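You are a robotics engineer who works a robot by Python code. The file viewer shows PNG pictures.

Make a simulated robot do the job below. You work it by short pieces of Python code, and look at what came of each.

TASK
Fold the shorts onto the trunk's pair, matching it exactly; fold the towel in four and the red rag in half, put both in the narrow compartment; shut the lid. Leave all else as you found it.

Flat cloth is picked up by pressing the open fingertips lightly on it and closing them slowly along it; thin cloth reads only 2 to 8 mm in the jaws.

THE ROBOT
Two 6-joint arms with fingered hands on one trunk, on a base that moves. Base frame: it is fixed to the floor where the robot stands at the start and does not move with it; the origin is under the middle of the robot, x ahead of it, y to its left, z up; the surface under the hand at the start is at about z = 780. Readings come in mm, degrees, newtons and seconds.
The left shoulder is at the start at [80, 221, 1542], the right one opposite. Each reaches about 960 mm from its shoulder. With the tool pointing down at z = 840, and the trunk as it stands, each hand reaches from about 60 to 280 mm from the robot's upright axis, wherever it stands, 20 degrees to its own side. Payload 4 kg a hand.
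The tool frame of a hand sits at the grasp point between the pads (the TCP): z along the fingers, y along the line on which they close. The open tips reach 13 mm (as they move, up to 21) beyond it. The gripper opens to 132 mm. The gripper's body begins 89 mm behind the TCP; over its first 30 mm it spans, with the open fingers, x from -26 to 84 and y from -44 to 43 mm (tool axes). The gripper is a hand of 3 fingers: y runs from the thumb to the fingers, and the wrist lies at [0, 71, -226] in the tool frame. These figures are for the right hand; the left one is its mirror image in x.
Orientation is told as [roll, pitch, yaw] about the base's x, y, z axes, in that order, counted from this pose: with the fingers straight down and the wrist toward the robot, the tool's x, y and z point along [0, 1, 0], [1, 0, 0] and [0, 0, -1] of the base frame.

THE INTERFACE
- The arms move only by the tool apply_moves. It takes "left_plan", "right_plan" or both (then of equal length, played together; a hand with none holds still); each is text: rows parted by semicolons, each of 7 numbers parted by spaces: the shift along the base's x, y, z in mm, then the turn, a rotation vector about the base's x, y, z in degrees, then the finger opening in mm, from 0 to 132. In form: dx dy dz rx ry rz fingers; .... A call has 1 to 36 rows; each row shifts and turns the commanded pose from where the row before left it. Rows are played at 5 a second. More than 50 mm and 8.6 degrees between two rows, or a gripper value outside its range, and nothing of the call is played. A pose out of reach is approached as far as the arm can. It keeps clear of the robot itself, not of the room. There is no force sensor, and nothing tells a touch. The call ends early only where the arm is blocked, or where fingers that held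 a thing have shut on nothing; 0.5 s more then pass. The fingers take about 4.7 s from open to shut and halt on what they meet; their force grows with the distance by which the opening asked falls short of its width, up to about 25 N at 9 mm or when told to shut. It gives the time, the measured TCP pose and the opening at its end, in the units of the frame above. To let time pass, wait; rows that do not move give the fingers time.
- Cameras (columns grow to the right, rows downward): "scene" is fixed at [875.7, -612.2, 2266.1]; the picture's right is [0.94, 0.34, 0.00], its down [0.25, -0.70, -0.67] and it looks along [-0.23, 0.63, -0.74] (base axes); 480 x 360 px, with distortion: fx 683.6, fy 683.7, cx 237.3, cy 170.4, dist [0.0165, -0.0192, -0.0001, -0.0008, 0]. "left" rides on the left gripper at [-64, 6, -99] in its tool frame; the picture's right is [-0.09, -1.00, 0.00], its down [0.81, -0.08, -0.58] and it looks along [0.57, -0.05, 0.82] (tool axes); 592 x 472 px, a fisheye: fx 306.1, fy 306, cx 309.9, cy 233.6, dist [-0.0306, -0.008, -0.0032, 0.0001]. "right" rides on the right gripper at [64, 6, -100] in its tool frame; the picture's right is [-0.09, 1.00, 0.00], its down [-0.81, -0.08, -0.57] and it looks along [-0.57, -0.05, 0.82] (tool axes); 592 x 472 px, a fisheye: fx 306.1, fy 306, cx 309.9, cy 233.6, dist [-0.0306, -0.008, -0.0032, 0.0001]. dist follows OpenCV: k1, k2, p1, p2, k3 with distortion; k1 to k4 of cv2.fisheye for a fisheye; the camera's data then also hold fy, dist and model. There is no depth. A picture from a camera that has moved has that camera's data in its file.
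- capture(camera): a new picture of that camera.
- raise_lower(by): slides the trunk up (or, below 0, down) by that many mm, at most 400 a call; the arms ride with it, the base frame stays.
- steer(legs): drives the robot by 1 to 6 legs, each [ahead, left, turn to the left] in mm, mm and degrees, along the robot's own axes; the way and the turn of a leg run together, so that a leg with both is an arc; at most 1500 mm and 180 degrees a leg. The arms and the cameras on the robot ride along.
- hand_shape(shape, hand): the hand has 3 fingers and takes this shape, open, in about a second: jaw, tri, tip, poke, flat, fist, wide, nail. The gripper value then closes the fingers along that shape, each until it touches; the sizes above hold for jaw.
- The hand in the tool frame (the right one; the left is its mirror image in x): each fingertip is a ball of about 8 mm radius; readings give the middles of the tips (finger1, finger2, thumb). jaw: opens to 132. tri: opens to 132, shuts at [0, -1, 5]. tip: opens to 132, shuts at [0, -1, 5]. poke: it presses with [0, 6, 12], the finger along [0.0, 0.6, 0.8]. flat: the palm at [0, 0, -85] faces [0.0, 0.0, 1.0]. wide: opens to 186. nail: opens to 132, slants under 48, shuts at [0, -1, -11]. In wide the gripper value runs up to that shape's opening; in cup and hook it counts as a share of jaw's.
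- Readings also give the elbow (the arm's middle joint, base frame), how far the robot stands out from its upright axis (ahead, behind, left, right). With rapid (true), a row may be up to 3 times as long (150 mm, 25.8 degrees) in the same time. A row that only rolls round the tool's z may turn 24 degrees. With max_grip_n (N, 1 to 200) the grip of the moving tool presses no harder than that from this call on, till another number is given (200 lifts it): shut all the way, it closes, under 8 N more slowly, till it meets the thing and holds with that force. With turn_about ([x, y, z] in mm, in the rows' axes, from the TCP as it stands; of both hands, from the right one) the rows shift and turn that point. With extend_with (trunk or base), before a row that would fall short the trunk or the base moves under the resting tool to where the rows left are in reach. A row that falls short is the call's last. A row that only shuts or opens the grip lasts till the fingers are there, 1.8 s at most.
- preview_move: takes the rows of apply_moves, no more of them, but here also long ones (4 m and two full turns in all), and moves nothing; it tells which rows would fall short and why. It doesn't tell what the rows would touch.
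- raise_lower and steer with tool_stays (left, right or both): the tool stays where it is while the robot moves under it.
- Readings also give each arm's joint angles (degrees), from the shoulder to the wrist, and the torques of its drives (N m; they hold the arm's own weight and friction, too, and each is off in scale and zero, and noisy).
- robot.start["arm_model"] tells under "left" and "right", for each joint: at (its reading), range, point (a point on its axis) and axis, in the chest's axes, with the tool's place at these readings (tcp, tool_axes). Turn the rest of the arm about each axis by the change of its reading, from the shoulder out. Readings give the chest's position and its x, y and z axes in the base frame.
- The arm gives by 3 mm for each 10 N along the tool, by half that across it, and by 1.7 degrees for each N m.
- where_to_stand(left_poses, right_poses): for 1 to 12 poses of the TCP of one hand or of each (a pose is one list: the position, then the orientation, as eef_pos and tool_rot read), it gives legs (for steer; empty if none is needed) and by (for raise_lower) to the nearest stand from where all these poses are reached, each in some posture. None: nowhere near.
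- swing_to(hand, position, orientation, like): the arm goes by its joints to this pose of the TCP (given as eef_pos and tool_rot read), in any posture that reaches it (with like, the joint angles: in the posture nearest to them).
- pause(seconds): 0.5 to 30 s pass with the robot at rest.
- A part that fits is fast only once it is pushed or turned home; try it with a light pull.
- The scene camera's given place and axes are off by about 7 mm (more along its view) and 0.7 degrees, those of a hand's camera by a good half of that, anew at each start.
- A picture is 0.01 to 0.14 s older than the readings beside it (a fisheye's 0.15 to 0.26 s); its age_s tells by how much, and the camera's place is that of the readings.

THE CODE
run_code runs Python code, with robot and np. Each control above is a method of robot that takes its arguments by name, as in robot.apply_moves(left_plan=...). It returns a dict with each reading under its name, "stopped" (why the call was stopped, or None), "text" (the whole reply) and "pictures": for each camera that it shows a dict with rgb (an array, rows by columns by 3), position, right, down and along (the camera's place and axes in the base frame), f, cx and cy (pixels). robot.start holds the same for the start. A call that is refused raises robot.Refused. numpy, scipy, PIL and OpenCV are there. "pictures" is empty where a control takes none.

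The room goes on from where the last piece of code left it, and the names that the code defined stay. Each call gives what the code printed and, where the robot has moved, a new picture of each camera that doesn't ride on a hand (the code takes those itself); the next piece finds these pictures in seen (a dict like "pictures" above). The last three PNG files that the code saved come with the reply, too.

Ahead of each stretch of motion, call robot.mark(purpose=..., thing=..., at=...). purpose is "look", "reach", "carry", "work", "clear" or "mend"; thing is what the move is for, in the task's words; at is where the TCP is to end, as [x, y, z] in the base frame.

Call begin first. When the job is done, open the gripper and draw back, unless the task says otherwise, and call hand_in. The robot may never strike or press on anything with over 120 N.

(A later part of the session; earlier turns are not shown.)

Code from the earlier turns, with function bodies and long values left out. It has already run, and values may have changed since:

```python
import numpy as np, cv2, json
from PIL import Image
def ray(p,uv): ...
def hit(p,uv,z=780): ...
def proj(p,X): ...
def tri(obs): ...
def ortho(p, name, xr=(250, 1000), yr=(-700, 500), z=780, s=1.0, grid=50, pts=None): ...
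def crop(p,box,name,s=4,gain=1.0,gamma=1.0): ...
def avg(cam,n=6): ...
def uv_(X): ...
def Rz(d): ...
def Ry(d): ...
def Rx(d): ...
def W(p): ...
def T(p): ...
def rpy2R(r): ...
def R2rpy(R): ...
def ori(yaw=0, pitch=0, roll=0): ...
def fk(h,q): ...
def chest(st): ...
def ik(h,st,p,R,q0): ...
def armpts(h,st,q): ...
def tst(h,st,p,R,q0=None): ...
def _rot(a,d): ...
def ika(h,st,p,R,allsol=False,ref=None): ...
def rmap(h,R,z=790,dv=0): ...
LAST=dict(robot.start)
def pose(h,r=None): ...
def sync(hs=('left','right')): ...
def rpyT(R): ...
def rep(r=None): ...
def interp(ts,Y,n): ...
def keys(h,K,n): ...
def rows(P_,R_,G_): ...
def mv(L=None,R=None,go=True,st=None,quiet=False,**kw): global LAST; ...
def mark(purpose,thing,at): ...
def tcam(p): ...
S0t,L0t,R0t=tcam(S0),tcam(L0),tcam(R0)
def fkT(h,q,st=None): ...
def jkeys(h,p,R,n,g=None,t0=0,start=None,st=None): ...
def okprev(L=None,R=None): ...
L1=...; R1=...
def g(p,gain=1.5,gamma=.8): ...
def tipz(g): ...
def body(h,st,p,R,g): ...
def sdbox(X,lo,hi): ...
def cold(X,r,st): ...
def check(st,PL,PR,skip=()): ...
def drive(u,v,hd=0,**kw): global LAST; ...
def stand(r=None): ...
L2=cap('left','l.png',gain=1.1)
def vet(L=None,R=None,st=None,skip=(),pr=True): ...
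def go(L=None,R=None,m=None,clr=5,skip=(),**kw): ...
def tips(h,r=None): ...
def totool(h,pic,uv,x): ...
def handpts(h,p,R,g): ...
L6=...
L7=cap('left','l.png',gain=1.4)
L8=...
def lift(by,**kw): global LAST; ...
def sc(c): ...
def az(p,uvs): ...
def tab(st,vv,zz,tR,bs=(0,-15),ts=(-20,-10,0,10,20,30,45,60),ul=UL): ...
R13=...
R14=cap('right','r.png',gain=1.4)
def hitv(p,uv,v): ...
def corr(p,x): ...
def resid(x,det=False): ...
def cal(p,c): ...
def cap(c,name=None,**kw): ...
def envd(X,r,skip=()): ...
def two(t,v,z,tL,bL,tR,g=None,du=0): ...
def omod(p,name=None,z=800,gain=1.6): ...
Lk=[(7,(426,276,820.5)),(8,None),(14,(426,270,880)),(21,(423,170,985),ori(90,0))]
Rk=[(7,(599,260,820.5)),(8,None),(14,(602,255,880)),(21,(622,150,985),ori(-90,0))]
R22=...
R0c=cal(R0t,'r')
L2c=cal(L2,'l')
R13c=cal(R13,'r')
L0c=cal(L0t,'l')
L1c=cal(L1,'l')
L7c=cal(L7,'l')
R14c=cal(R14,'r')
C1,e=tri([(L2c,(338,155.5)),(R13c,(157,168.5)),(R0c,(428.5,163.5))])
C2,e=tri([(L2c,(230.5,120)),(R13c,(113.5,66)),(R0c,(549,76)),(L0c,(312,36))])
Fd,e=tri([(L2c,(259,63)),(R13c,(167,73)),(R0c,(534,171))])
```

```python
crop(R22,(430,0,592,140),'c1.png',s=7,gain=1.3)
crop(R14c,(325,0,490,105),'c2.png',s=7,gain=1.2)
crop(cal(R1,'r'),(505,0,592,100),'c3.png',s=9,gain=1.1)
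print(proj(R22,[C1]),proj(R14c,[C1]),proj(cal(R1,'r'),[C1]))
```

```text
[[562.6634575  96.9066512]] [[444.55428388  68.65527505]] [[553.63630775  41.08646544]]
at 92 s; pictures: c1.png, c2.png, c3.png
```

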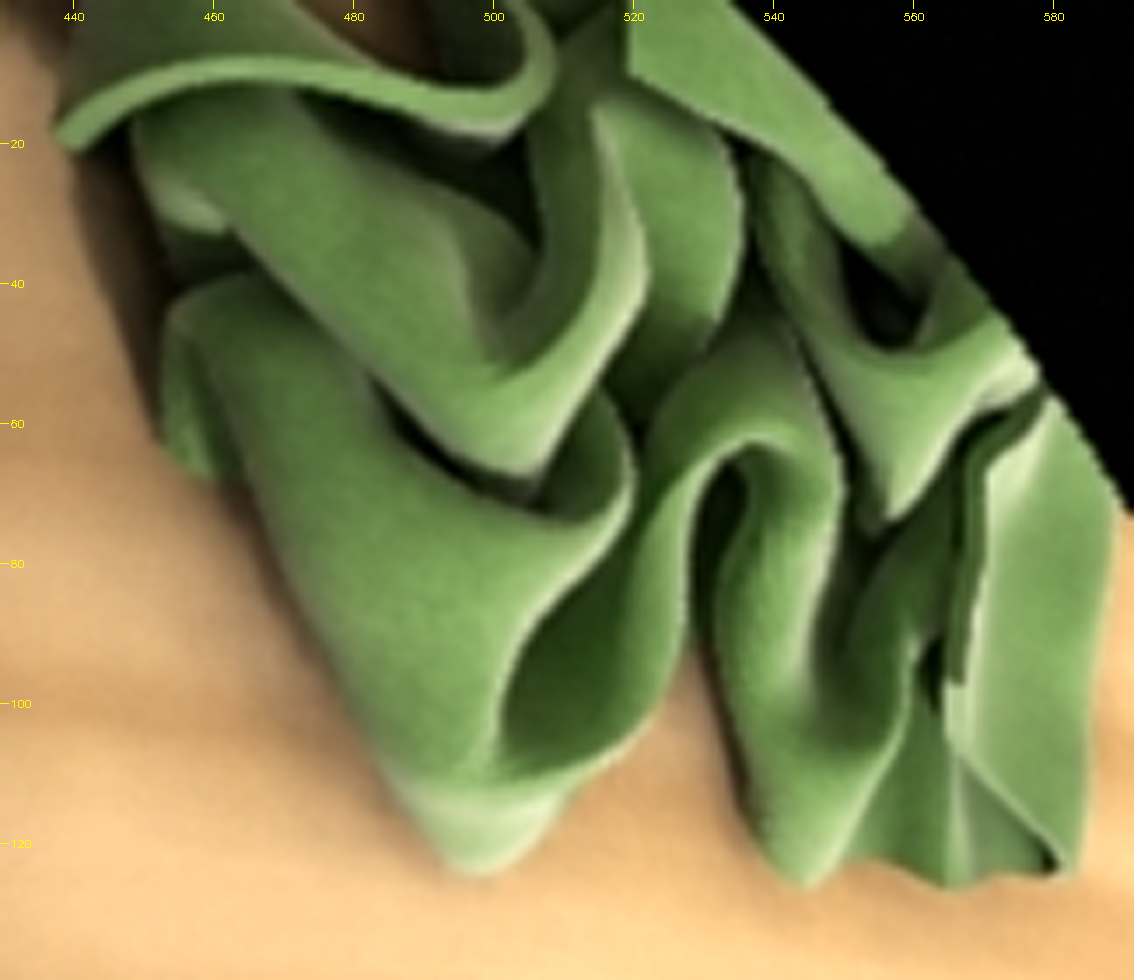

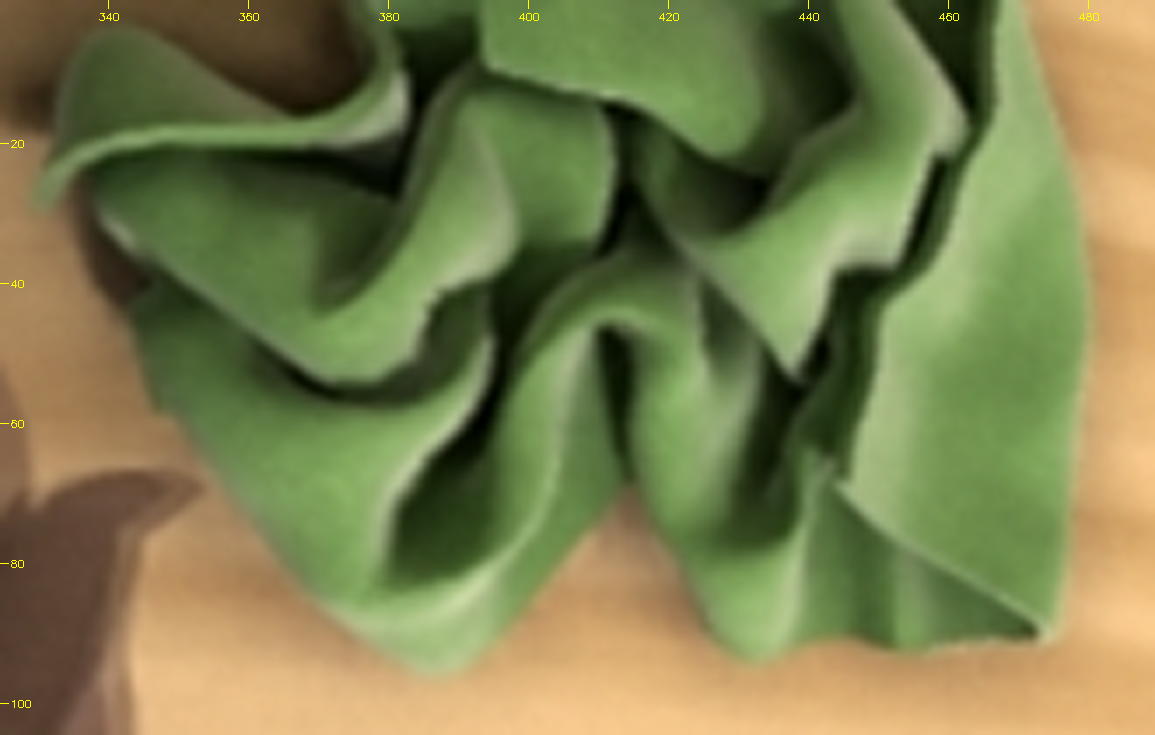

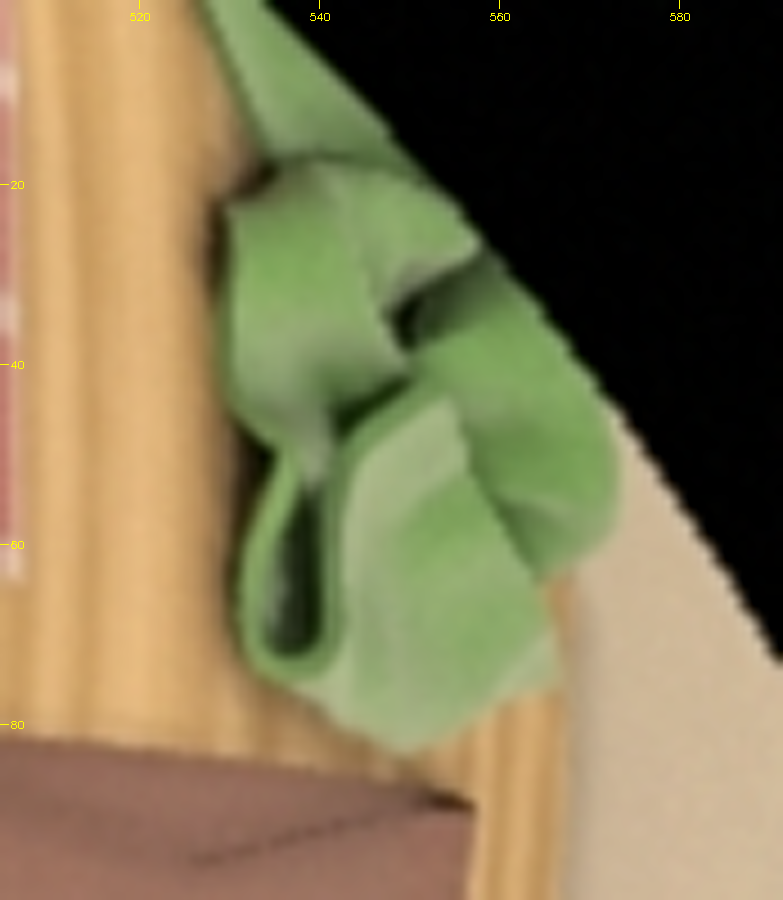

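```python
mark('reach','towel',(848,-100,870))
drive(255,-110,0); sync()
def hs(yaw,down=0):  # right hand, camera up, pointing at yaw, tipped down
    return Rz(yaw)@Ry(-90+down)@ori(-90)
print(hs(0).round(2))
Lk=[(10,(700,-50,975),Ry(-6)@ori(82),46),(20,(846,-96,885),ori(70,-1),42)]
Rk=[(8,(720,-230,1000),hs(5,65),60),(20,(590,-350,1000),hs(30,20),75)]
vet(Lk,Rk); print(okprev(Lk,Rk))
R23=cap('right','r.png',gain=1.3); S23=cap('scene',n=6)
Image.fromarray(omod(S23,z=808)).save('o1.png')
```

```text
t 94.9 stopped None stand (256.6, -114.3, 0.3, 1541.5)
  left [550.4 -35.3 986.2] [-0.1  0.1 89.9] dev [-0.9  1.4  1.2] grip 49.2 tipz [972.  973.1 974.3] q [-19. -24. 125.  37. -87. 112.] tq [-2.   1.9  3.1  0.6 -0.   0.1]
  right [750.2 -56.8 985.2] [  0.   -0.1 -90. ] dev [-0.2 -0.8  0.2] grip 49.5 tipz [972.5 972.4 972.9] q [-26.  12.  89.  36. -82. 117.] tq [ 0.9 16.9  7.4  0.4  0.7  0.2]
[[ 0.  0.  1.]
 [ 0. -1.  0.]
 [ 1.  0. -0.]]
{'mL': (22, 0), 'mR': (-10, 20), 'arms': (56, 4), 'col': (-40, 14), 'env': (25, 'Lwallb', 20), 'step': [29.9, 5.7]}
right hand would fall short: row 13, 14, 15, 16, 17, 18, 19 (row 13: the arm would meet the robot's body; short by 20.0 mm and 6.0 degrees; the last pose is in reach with the trunk moved by -650.0 mm; with extend_with the robot looks for a place from which the rows are in reach)
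left fingertips at the last pose, as now bent (base frame): [[857.0, 157.0, 879.0], [833.0, 159.0, 880.0], [840.0, 91.0, 880.0]]
right fingertips at the last pose, as now bent (base frame): [[691.0, -203.0, 1010.0], [685.0, -209.0, 987.0], [640.0, -159.0, 999.0]]
False
at 95 s; pictures: scene, r.png, o1.png
```

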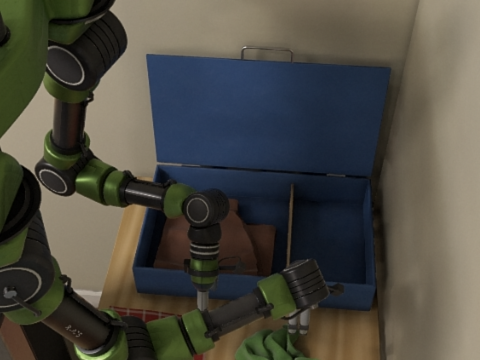

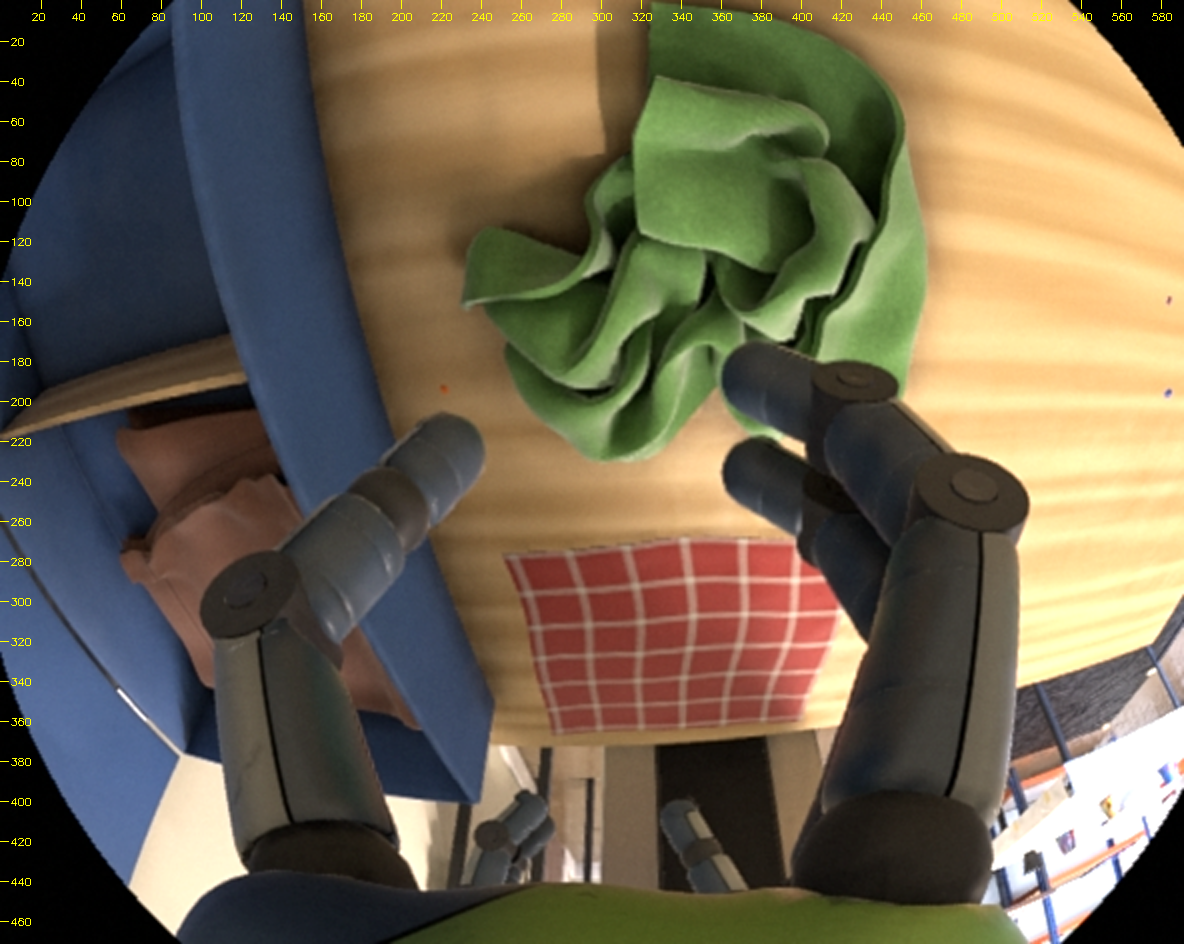

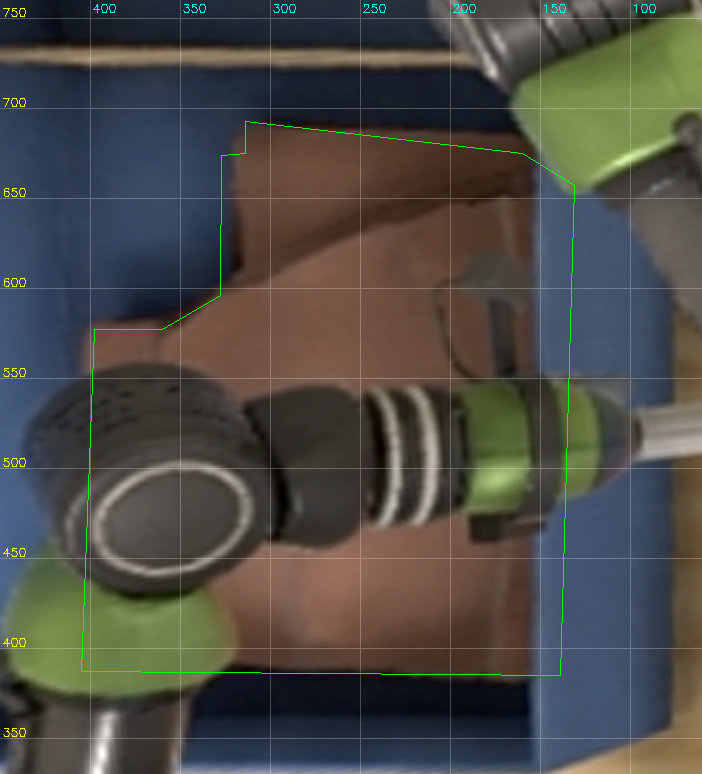

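```python
st=stand()
print('C2',hit(R23,[(325,1),(380,7),(420,22)],785).round(0).tolist())
for cz in (1541,1460,1587):
    s2=(st[0],st[1],st[2],cz); dz=cz-1541
    for p,R_ in [((720,-300,1020),hs(10,35)),((740,-300,1020),hs(15,30)),((760,-320,1020),hs(20,30)),((700,-280,1020),hs(5,40))]:
        print(cz,p,check(s2,((846,-96,(885+dz) if cz<1560 else 931),ori(70),42),((p[0],p[1],p[2]+dz),R_,75)))
s2=(st[0],st[1],st[2],1460); print(check(s2,((846,-96,795),ori(70),42),((740,-300,940),hs(15,30),75),skip=('table',)))
s2=(st[0],st[1],st[2],1587)
for p,R_ in [((840,-60,1250),ori(-50,-60)),((840,-60,1250),ori(-30,-65)),((820,-60,1230),ori(-45,-60)),((820,30,1310),ori(-45,-65)),((860,30,1310),ori(-45,-65))]:
    print(p,check(s2,(p,R_,8),((740,-300,1066),hs(15,30),75)),ika('left',s2,p,R_)[0].round(0))
```

```text
C2 [[866.0, -85.0, 785.0], [859.0, -136.0, 785.0], [845.0, -176.0, 785.0]]
1541 (720, -300, 1020) {'mL': 35, 'mR': 32, 'arms': 153, 'col': 0, 'env': ('Lwallb', 25)}
1541 (740, -300, 1020) {'mL': 35, 'mR': 36, 'arms': 144, 'col': 16, 'env': ('Lwallb', 25)}
1541 (760, -320, 1020) {'mL': 35, 'mR': 27, 'arms': 152, 'col': 51, 'env': ('Lwallb', 25)}
1541 (700, -280, 1020) {'mL': 35, 'mR': 27, 'arms': 151, 'col': 9, 'env': ('Lwallb', 25)}
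1460 (720, -300, 1020) {'mL': 35, 'mR': 32, 'arms': 153, 'col': 0, 'env': ('Ltable', 10)}
1460 (740, -300, 1020) {'mL': 35, 'mR': 36, 'arms': 144, 'col': 16, 'env': ('Ltable', 10)}
1460 (760, -320, 1020) {'mL': 35, 'mR': 27, 'arms': 152, 'col': 51, 'env': ('Ltable', 10)}
1460 (700, -280, 1020) {'mL': 35, 'mR': 27, 'arms': 151, 'col': 9, 'env': ('Ltable', 10)}
1587 (720, -300, 1020) {'mL': 35, 'mR': 32, 'arms': 153, 'col': 0, 'env': ('Lwallb', 25)}
1587 (740, -300, 1020) {'mL': 35, 'mR': 36, 'arms': 144, 'col': 16, 'env': ('Lwallb', 25)}
1587 (760, -320, 1020) {'mL': 35, 'mR': 27, 'arms': 152, 'col': 51, 'env': ('Lwallb', 25)}
1587 (700, -280, 1020) {'mL': 35, 'mR': 27, 'arms': 151, 'col': 9, 'env': ('Lwallb', 25)}
{'mL': 37, 'mR': 36, 'arms': 146, 'col': 16, 'env': ('Lwallb', 25)}
(840, -60, 1250) {'mL': 0, 'mR': 36, 'arms': 265, 'col': 16, 'env': ('Lwallb', 91)} [  -7.   13.    0.  118.   15. -115.  -35.]
(840, -60, 1250) {'mL': 9, 'mR': 36, 'arms': 240, 'col': 16, 'env': ('Lwallb', 93)} [ -13.    6.    0.  124.    8. -106.  -14.]
(820, -60, 1230) {'mL': 3, 'mR': 36, 'arms': 245, 'col': 16, 'env': ('Lwallb', 111)} [  -9.    7.    0.  121.   13. -112.  -30.]
(820, 30, 1310) {'mL': -7, 'mR': 36, 'arms': 331, 'col': 16, 'env': ('Lwallb', 112)} [   7.   12.    0.  128.   23. -122.  -37.]
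(860, 30, 1310) {'mL': -5, 'mR': 36, 'arms': 333, 'col': 16, 'env': ('Lwallb', 72)} [   6.   17.    0.  121.   22. -120.  -37.]
at 95 s; pictures: none, as the robot has not moved
```

```python
Lk=[(10,(710,-55,975),Ry(-5)@ori(82),46),(20,(851,-98,897),ori(70,1),42)]
Rk=[(9,(770,-225,1005),hs(6,62),60),(20,(755,-315,1025),hs(15,30),72)]
if go(Lk,Rk,('reach','towel',(851,-98,897))):
    L24=cap('left','l.png',gain=1.4)
    ortho(g(L24,1.4,.9),'o1.png',xr=(760,940),yr=(-200,-20),z=785,s=4,grid=20,pts=tips('left'))
```

```text
{'mL': (22, 0), 'mR': (33, 0), 'arms': (57, 5), 'col': (31, 19), 'env': (19, 'Lwallb', 20), 'step': [25.8, 4.2]}
t 99.5 stopped None stand (256.6, -114.3, 0.3, 1541.5)
  left [851.4 -99.8 896.7] [-0.   0.8 70.2] dev [ 0.4 -1.8 -0.3] grip 41.9 tipz [882.  883.  885.6] q [-15.  33.  42.  41. -82.  76.] tq [-1.  20.   4.   0.5 -0.2  0. ]
  right [ 755.6 -316.2 1024.6] [ 59.8   0.  -75. ] dev [ 0.6 -1.2 -0.4] grip 71.0 tipz [1024.2 1004.  1014.3] q [ 23. -17. 108.  67. -82.  24.] tq [0.2 6.5 7.5 0.8 0.6 0.2]
at 100 s; pictures: scene, l.png, o1.png
```

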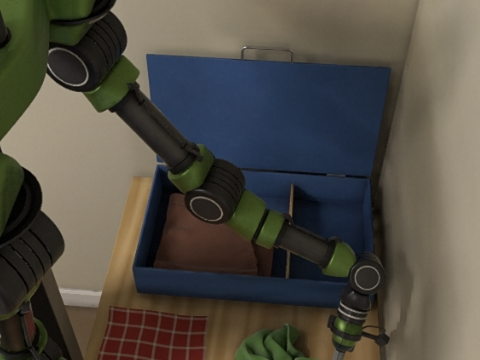

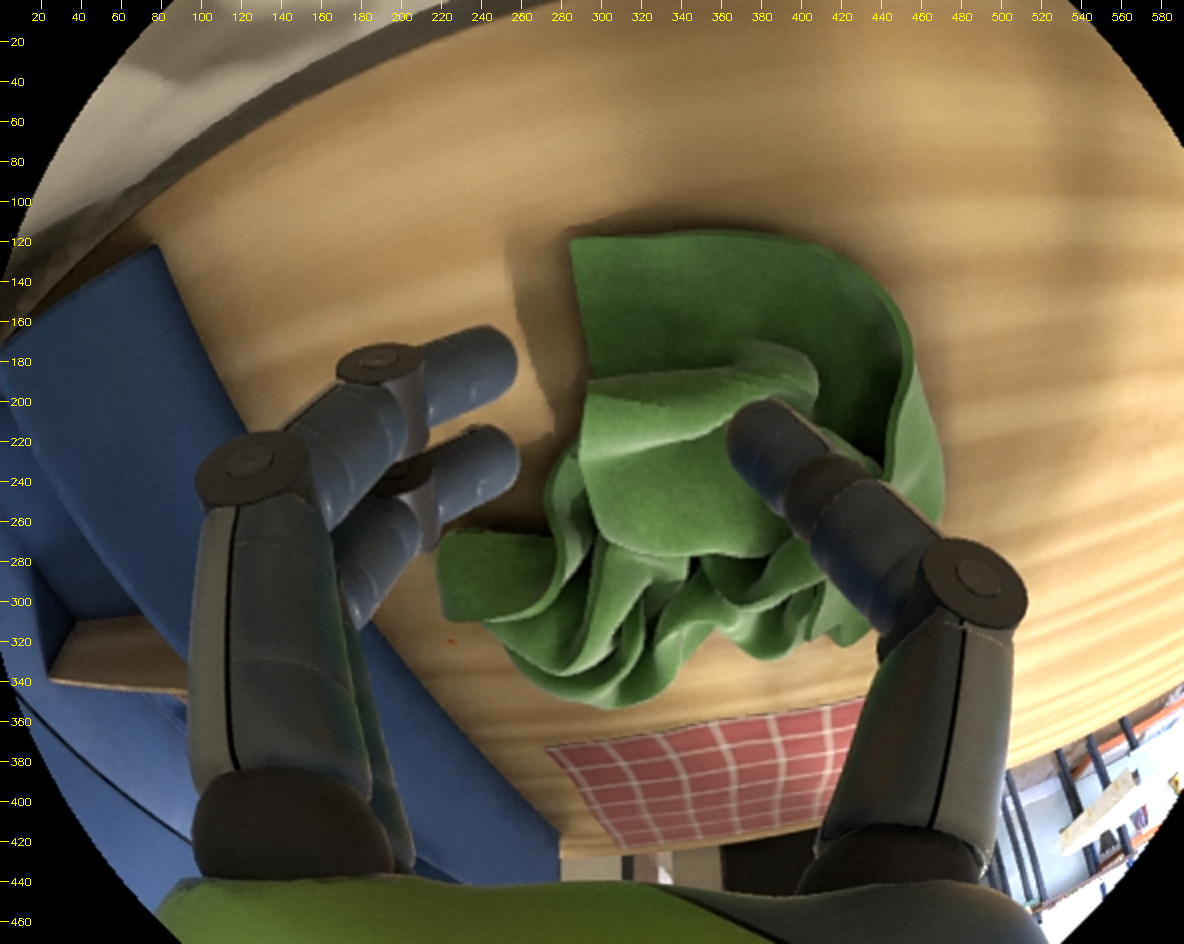

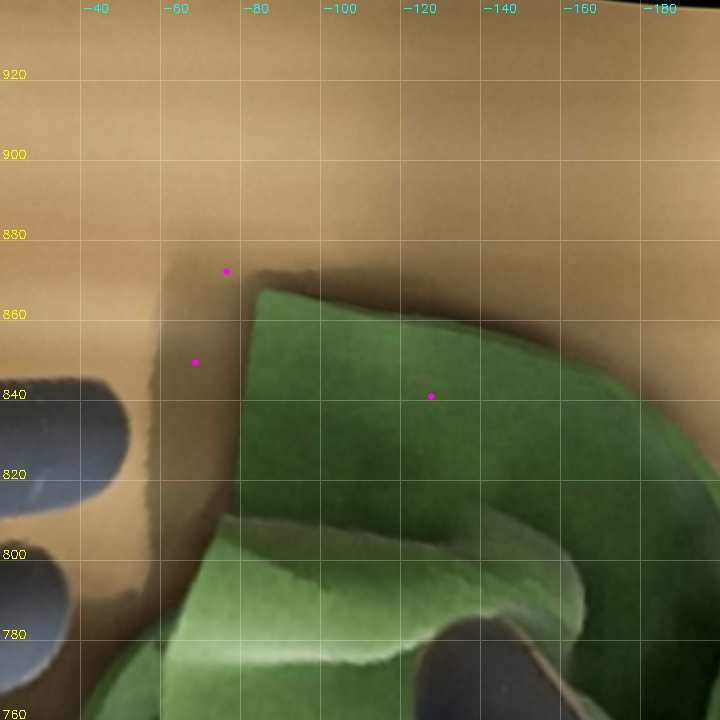

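```python
mark('reach','towel',(846,-113,793))
lift(-75)
Lk=[(5,(849,-96,793),None,42),(6,None,None,42),(17,(843.5,-111,793),ori(70,0),0),(20,None)]
if go(Lk,None,None,skip=('table',)):
    print(LAST['left_fingertips']); L25=cap('left','l.png',gain=1.4)
```

```text
t 100.9 stopped None stand (256.6, -114.3, 0.3, 1466.6)
  left [851.9 -99.1 822.2] [-0.   0.8 70.2] dev [ 0.9 -1.1  0.1] grip 41.9 tipz [807.5 808.5 811.1] q [-15.  33.  42.  41. -82.  76.] tq [-1.9 20.2  4.   0.3 -0.2 -0. ]
  right [ 755.9 -316.2  950.4] [ 59.8   0.  -75. ] dev [ 0.9 -1.2  0.3] grip 71.0 tipz [950.  929.8 940.1] q [ 23. -17. 108.  67. -82.  24.] tq [0.  5.9 7.9 0.8 0.5 0.2]
{'mL': (33, 0), 'mR': (33, 0), 'arms': (140, 17), 'col': (31, 0), 'env': (19, 'Lwallb', 0), 'step': [8.7, 0.1]}
t 105.9 stopped None stand (256.6, -114.3, 0.3, 1466.8)
  left [ 845.1 -112.1  793.6] [-0.1 -0.3 70.3] dev [ 1.6 -1.1  0.6] grip 11.6 tipz [783.1 782.3 784.3] q [-16.  36.  31.  41. -75.  72.] tq [-3.3 19.4  2.4  0.4 -0.3  0.1]
  right [ 755.6 -316.   950. ] [ 59.8   0.  -75.1] dev [ 0.6 -1.  -0.1] grip 71.0 tipz [949.6 929.4 939.7] q [ 22. -17. 108.  67. -82.  24.] tq [0.3 6.4 7.6 0.8 0.5 0.2]
[[-12.3, 8.4, 2.6], [12.4, 10.2, 3.3], [-0.2, -8.0, 1.3]]
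at 106 s; pictures: scene, l.png
```

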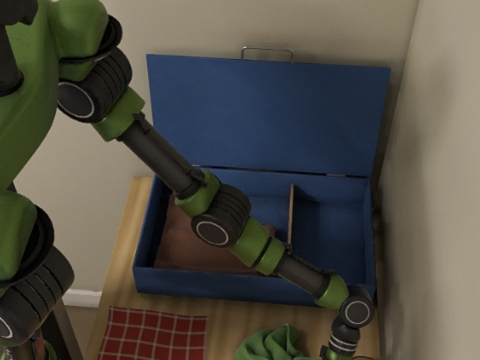

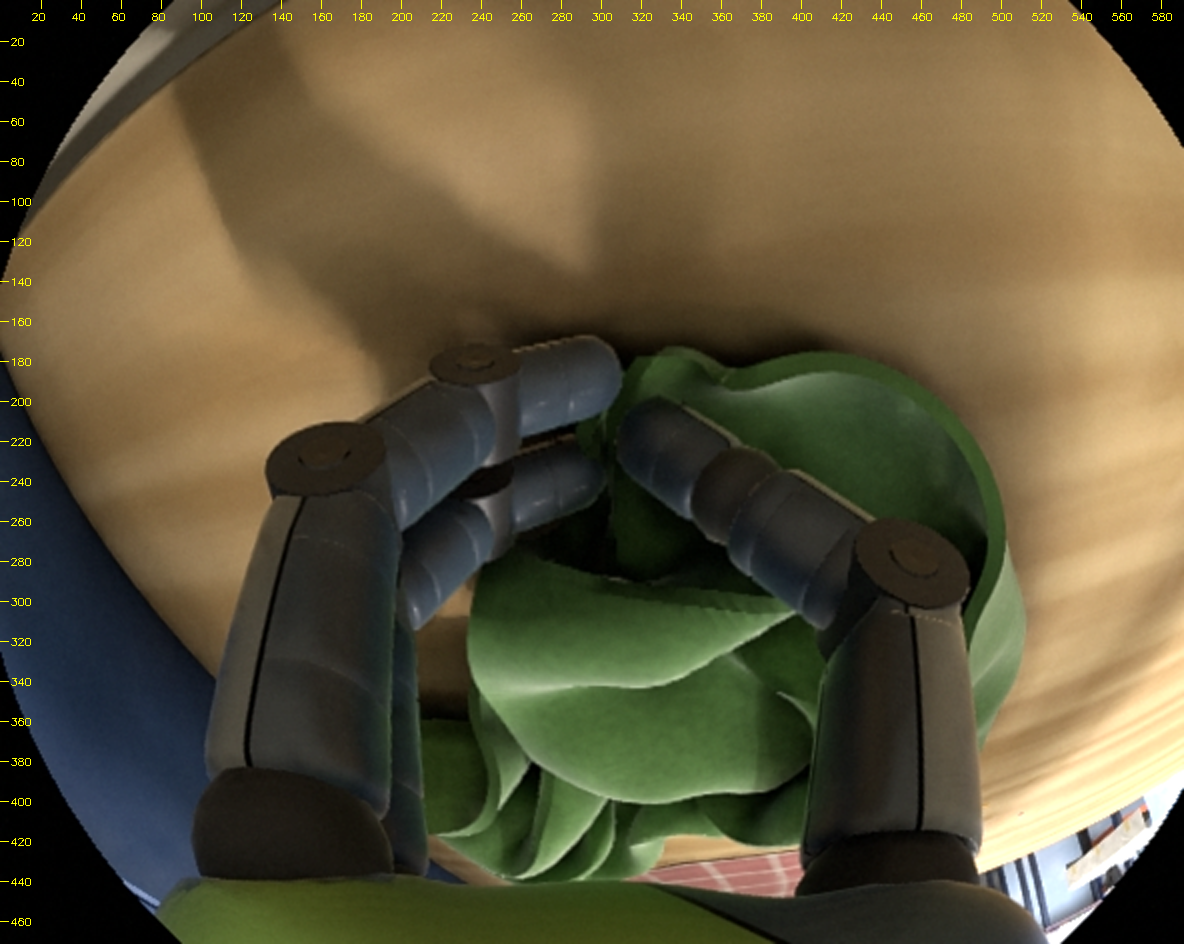

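```python
L25=cap('left',n=6); crop(L25,(230,140,420,320),'c1.png',s=6,gain=3.0,gamma=0.9)
```

```text
at 106 s; pictures: c1.png
```

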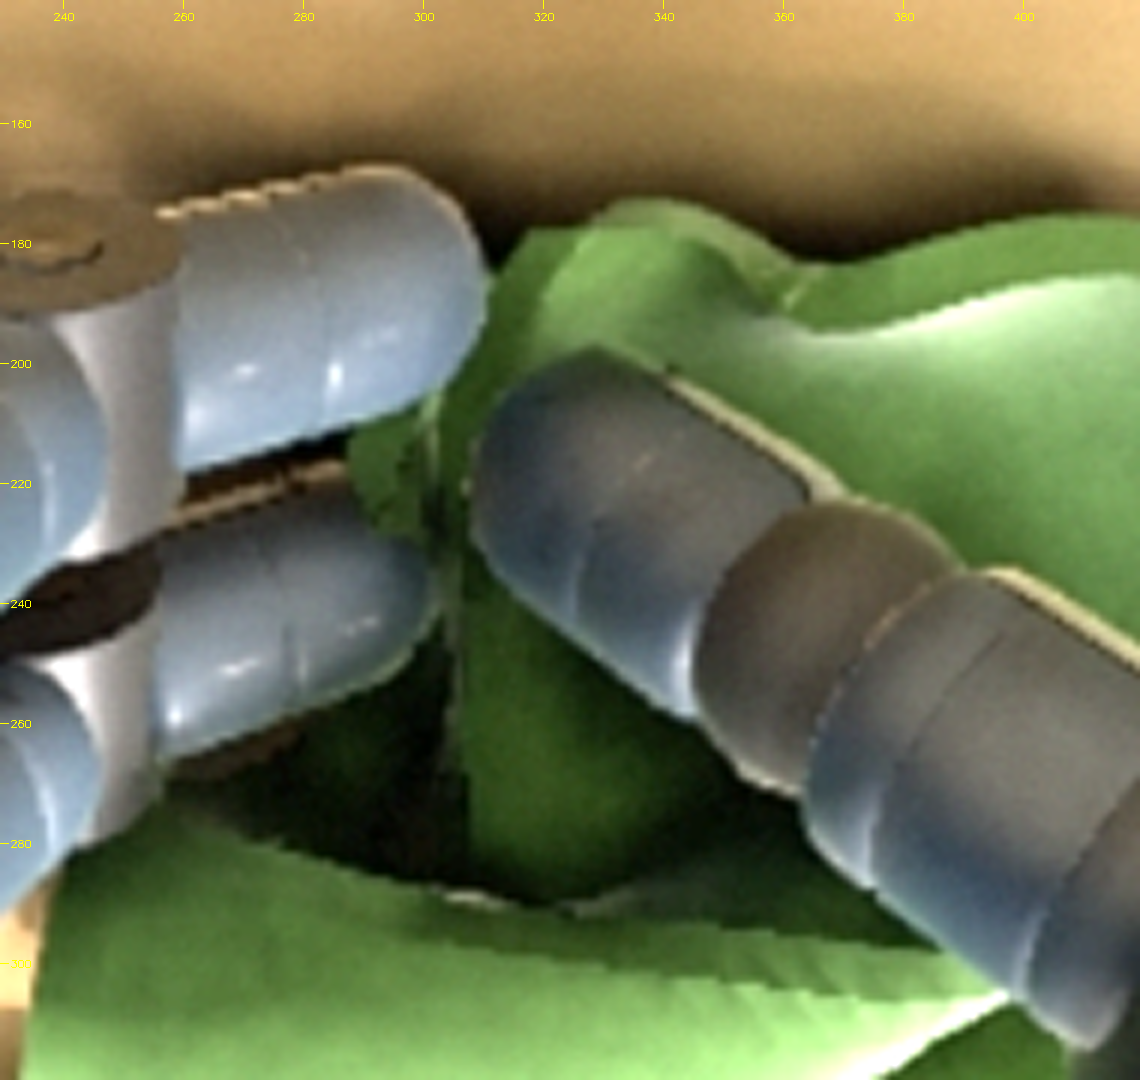

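```python
mark('work','spread the towel',(844,-111,912))
lift(118)
L26=cap('left','l.png',gain=1.6); R26=cap('right','r.png',gain=1.3)
```

```text
t 107.8 stopped None stand (256.6, -114.3, 0.3, 1584.7)
  left [ 843.6 -112.7  909.6] [ 0.  -0.3 70.2] dev [ 0.1 -1.7 -1.3] grip 11.2 tipz [897.6 898.4 900.3] q [-17.  36.  31.  41. -75.  72.] tq [-2.3 20.8  3.2  0.5 -0.5 -0.1]
  right [ 755.8 -316.2 1066.7] [ 59.8   0.  -75.1] dev [ 0.8 -1.2 -1.3] grip 71.0 tipz [1066.3 1046.1 1056.4] q [ 22. -17. 108.  67. -82.  24.] tq [-0.   6.6  7.7  0.8  0.6  0.2]
at 108 s; pictures: scene, l.png, r.png
```

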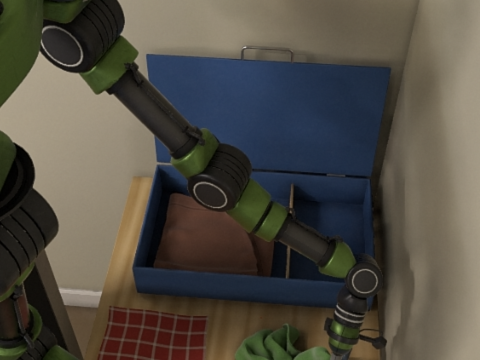

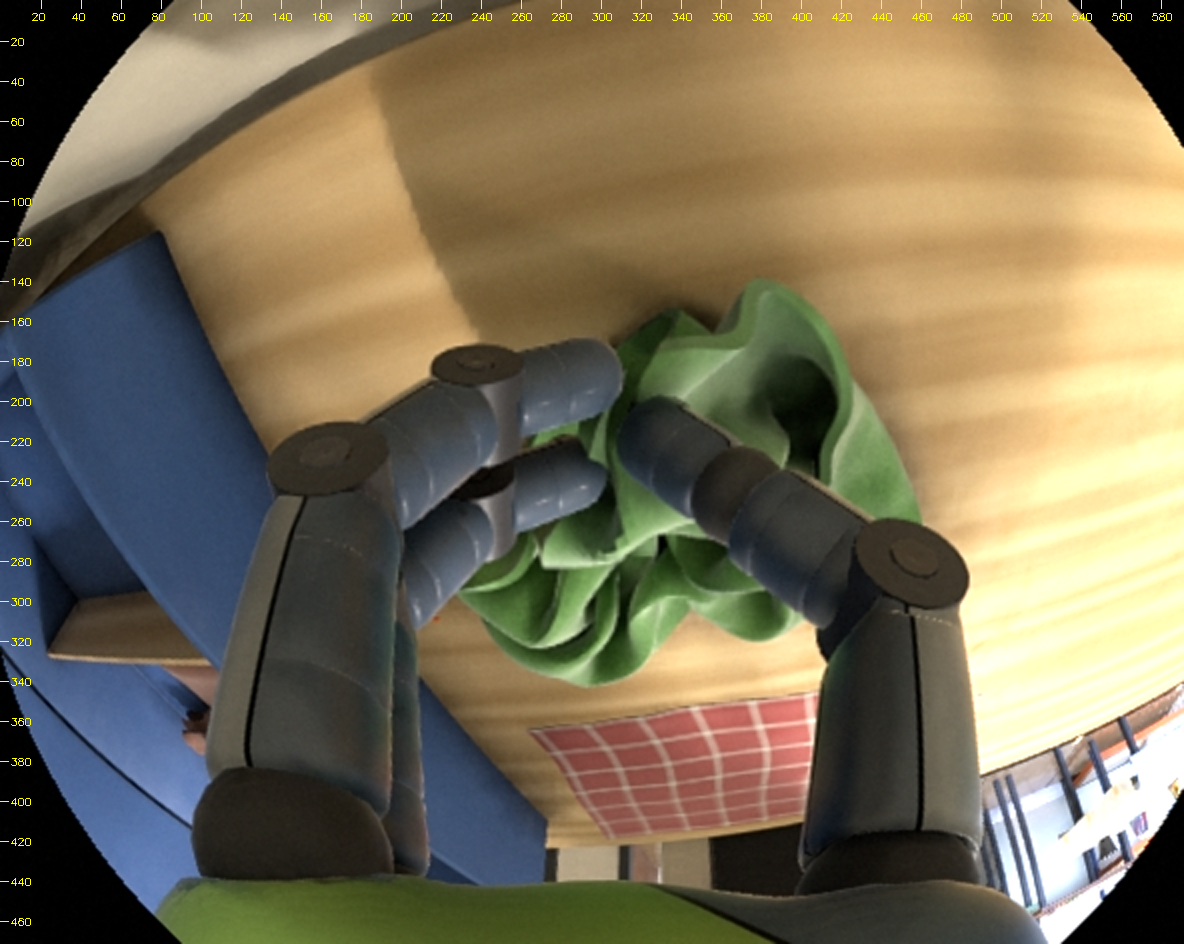

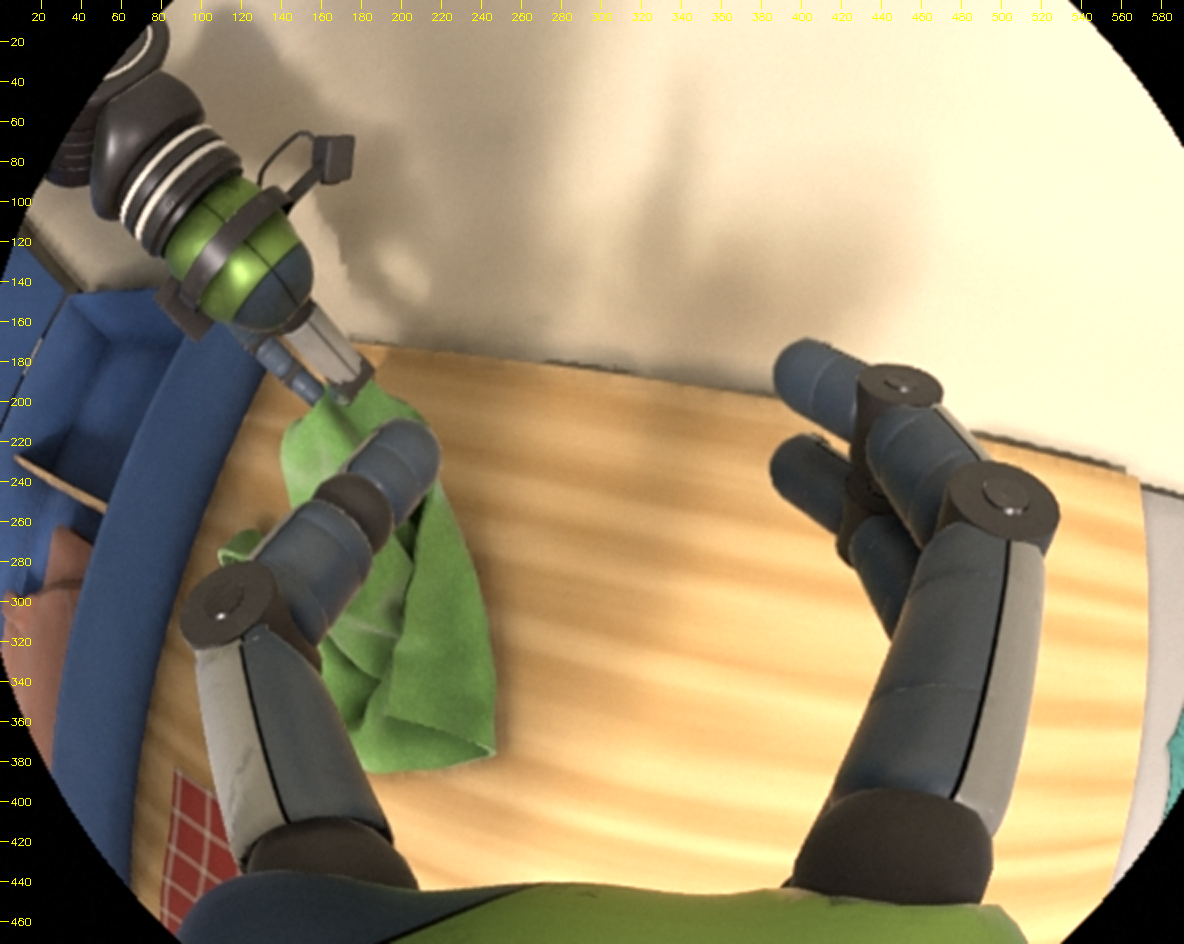

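```python
Lk=[(9,(835,-108,1030),Ry(-32)@ori(42)),(18,(835,-105,1185),Ry(-62)@ori(8)),(28,(840,-100,1335),ori(-30,-82))]
if go(Lk,None,('work','spread the towel',(840,-100,1335))):
    L27=cap('left','l.png',gain=1.3); R27=cap('right','r.png',gain=1.3); S27=cap('scene')
    crop(S27,(240,160,440,360),'c1.png',s=5,gain=1.5)
```

```text
{'mL': (16, 26), 'mR': (33, 0), 'arms': (114, 7), 'col': (31, 0), 'env': (27, 'Lwallb', 0), 'step': [19.9, 6.2]}
t 114.3 stopped None stand (256.6, -114.3, 0.3, 1584.5)
  left [ 840.5 -101.2 1334.9] [ -0.1 -82.1 -30. ] dev [ 0.5 -1.2 -0.1] grip 6.9 tipz [1332.6 1334.  1321.6] q [-18.   5. 131.   8. -95.  -8.] tq [-1.  11.   3.3  0.1  0.8 -0. ]
  right [ 755.9 -316.4 1067.7] [ 59.8   0.  -75.1] dev [ 0.9 -1.4 -0.3] grip 71.0 tipz [1067.3 1047.1 1057.4] q [ 23. -17. 108.  67. -82.  24.] tq [0.2 6.1 7.5 0.8 0.5 0.2]
at 116 s; pictures: scene, l.png, r.png, c1.png
```

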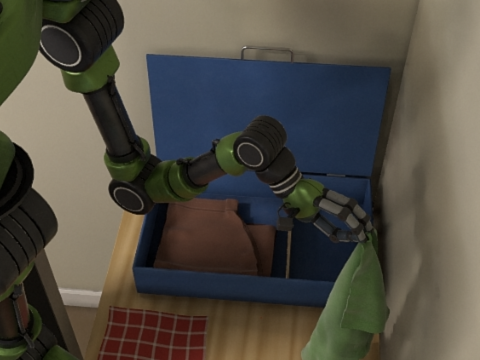

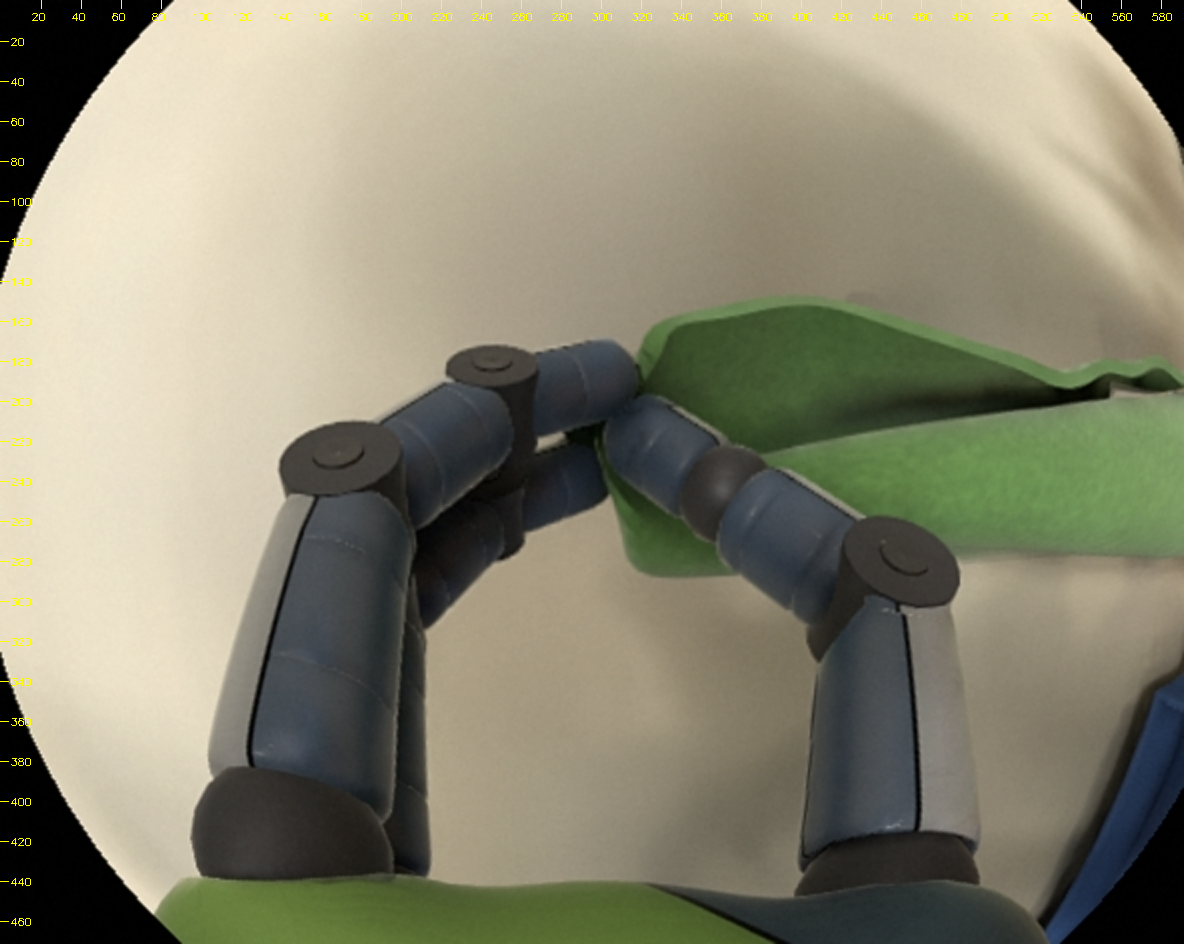

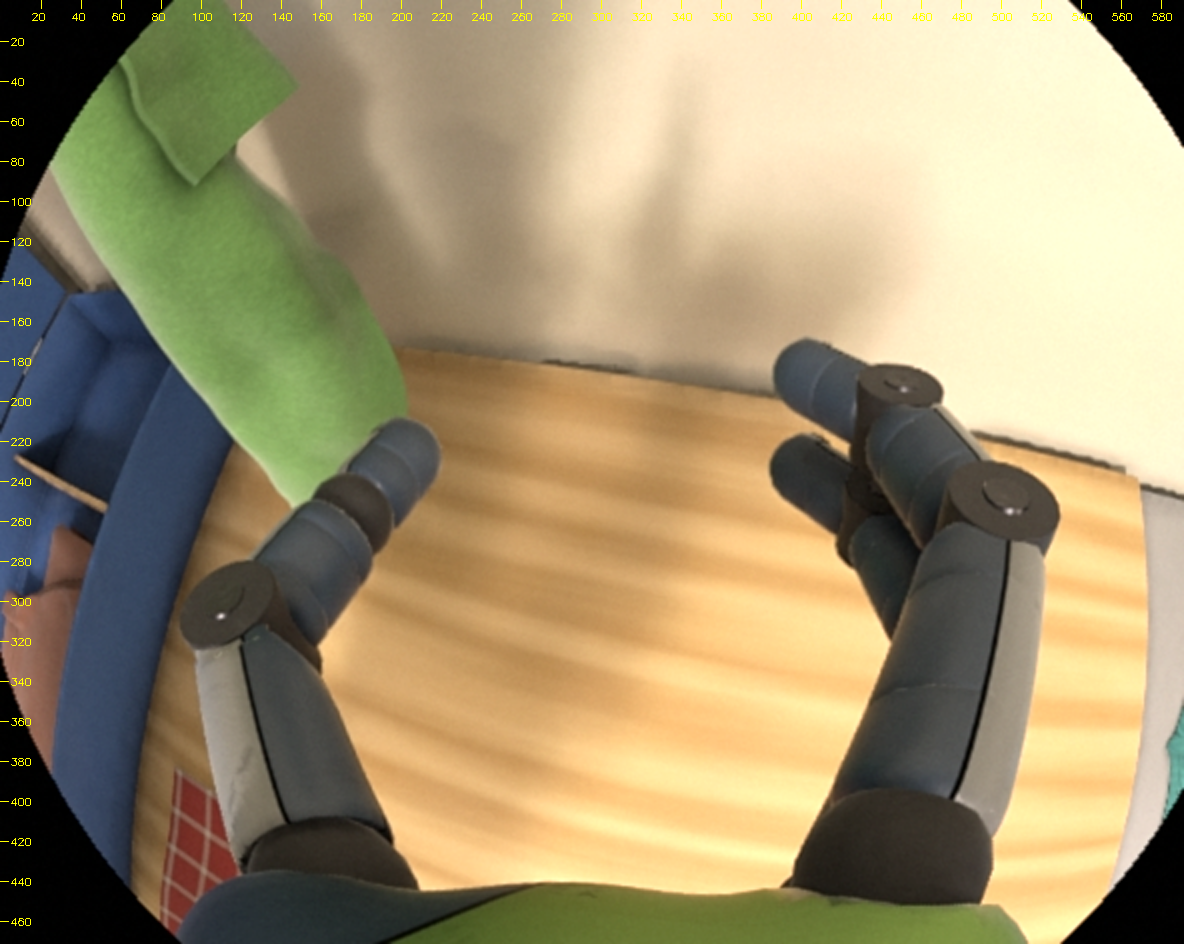

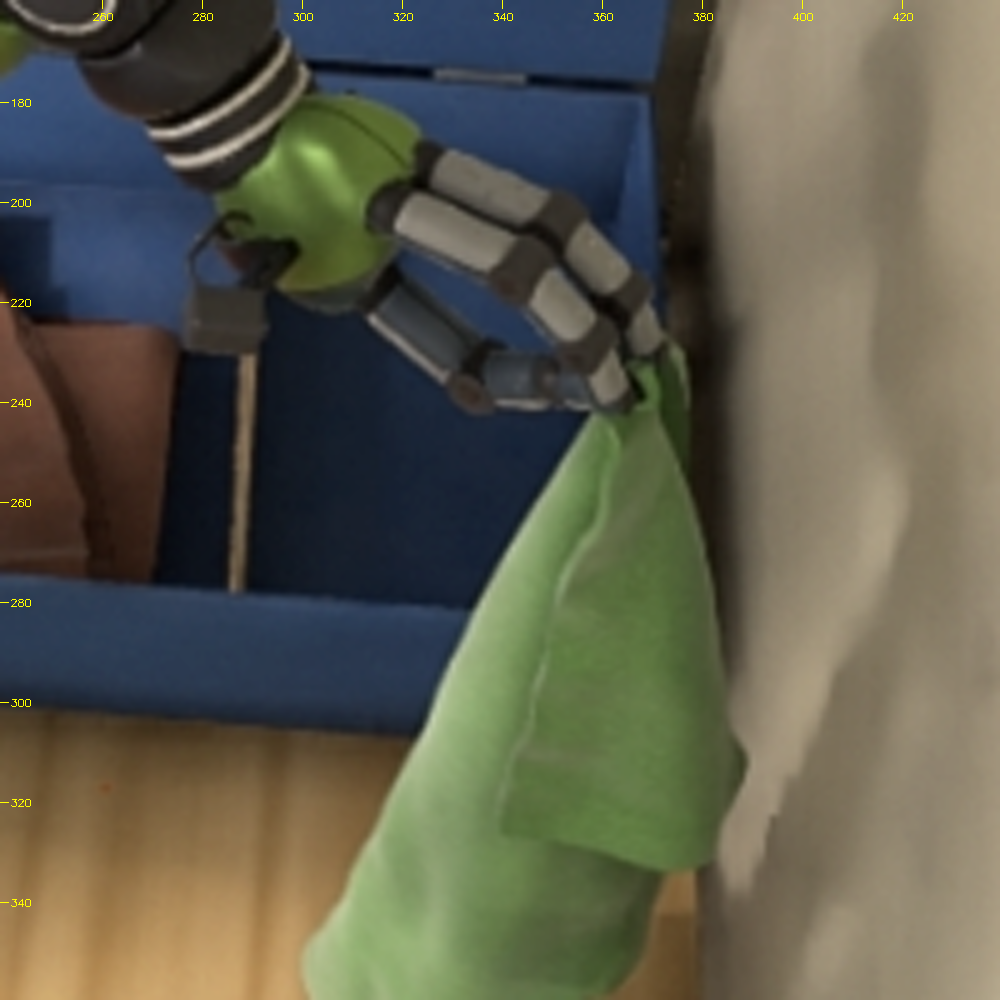

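```python
C1h,e=tri([(S27,(339.5,326)),(R27,(97,91))]); print('C1',C1h,e)
print('flap far',tri([(S27,(380,333)),(R27,(148,42))]))
def trace(pa,uvs,pb,poly):
    poly=np.array(poly,float); q=np.vstack([np.linspace(poly[i],poly[i+1],30) for i in range(len(poly)-1)]); out=[]
    for uv in uvs:
        c=[tri([(pa,uv),(pb,x)]) for x in q[::2]]; j=np.argmin([x[1][0] for x in c]); out.append((c[j][0].tolist(),c[j][1][0]))
    return out
print('edge',trace(S27,[(342,311),(347,299),(349,287),(352,275),(360,258)],L27,[(325,165),(360,153),(405,149),(460,165),(530,191),(560,181),(575,182),(591,191)]))
print(proj(L27,[C1h]))
print('body left',trace(R27,[(27,85),(50,125),(80,175),(120,222)],S27,[(358,243),(340,268),(325,303),(312,330),(301,350),(301,359)]))
crop(R27,(0,0,230,260),'c1.png',s=4,gain=1.2)
crop(L27,(380,120,592,300),'c2.png',s=5,gain=1.4)
```

```text
C1 [ 829.1 -138.9 1086.6] [2.9, 2.9]
flap far (array([ 905.6, -140.3, 1079.5]), [0.8, 0.8])
edge [([829.8, -127.1, 1129.3], 3.0), ([831.9, -127.8, 1170.2], 0.1), ([832.0, -121.6, 1201.3], 0.2), ([832.9, -120.6, 1238.9], 0.3), ([838.6, -128.8, 1303.6], 0.2)]
[[610.21371204 180.29925224]]
body left [([770.2, -183.9, 1148.7], 0.0), ([751.2, -223.8, 1134.0], 0.0), ([753.3, -202.6, 1092.2], 0.1), ([757.4, -173.8, 1020.4], 0.1)]
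at 116 s; pictures: c1.png, c2.png
```

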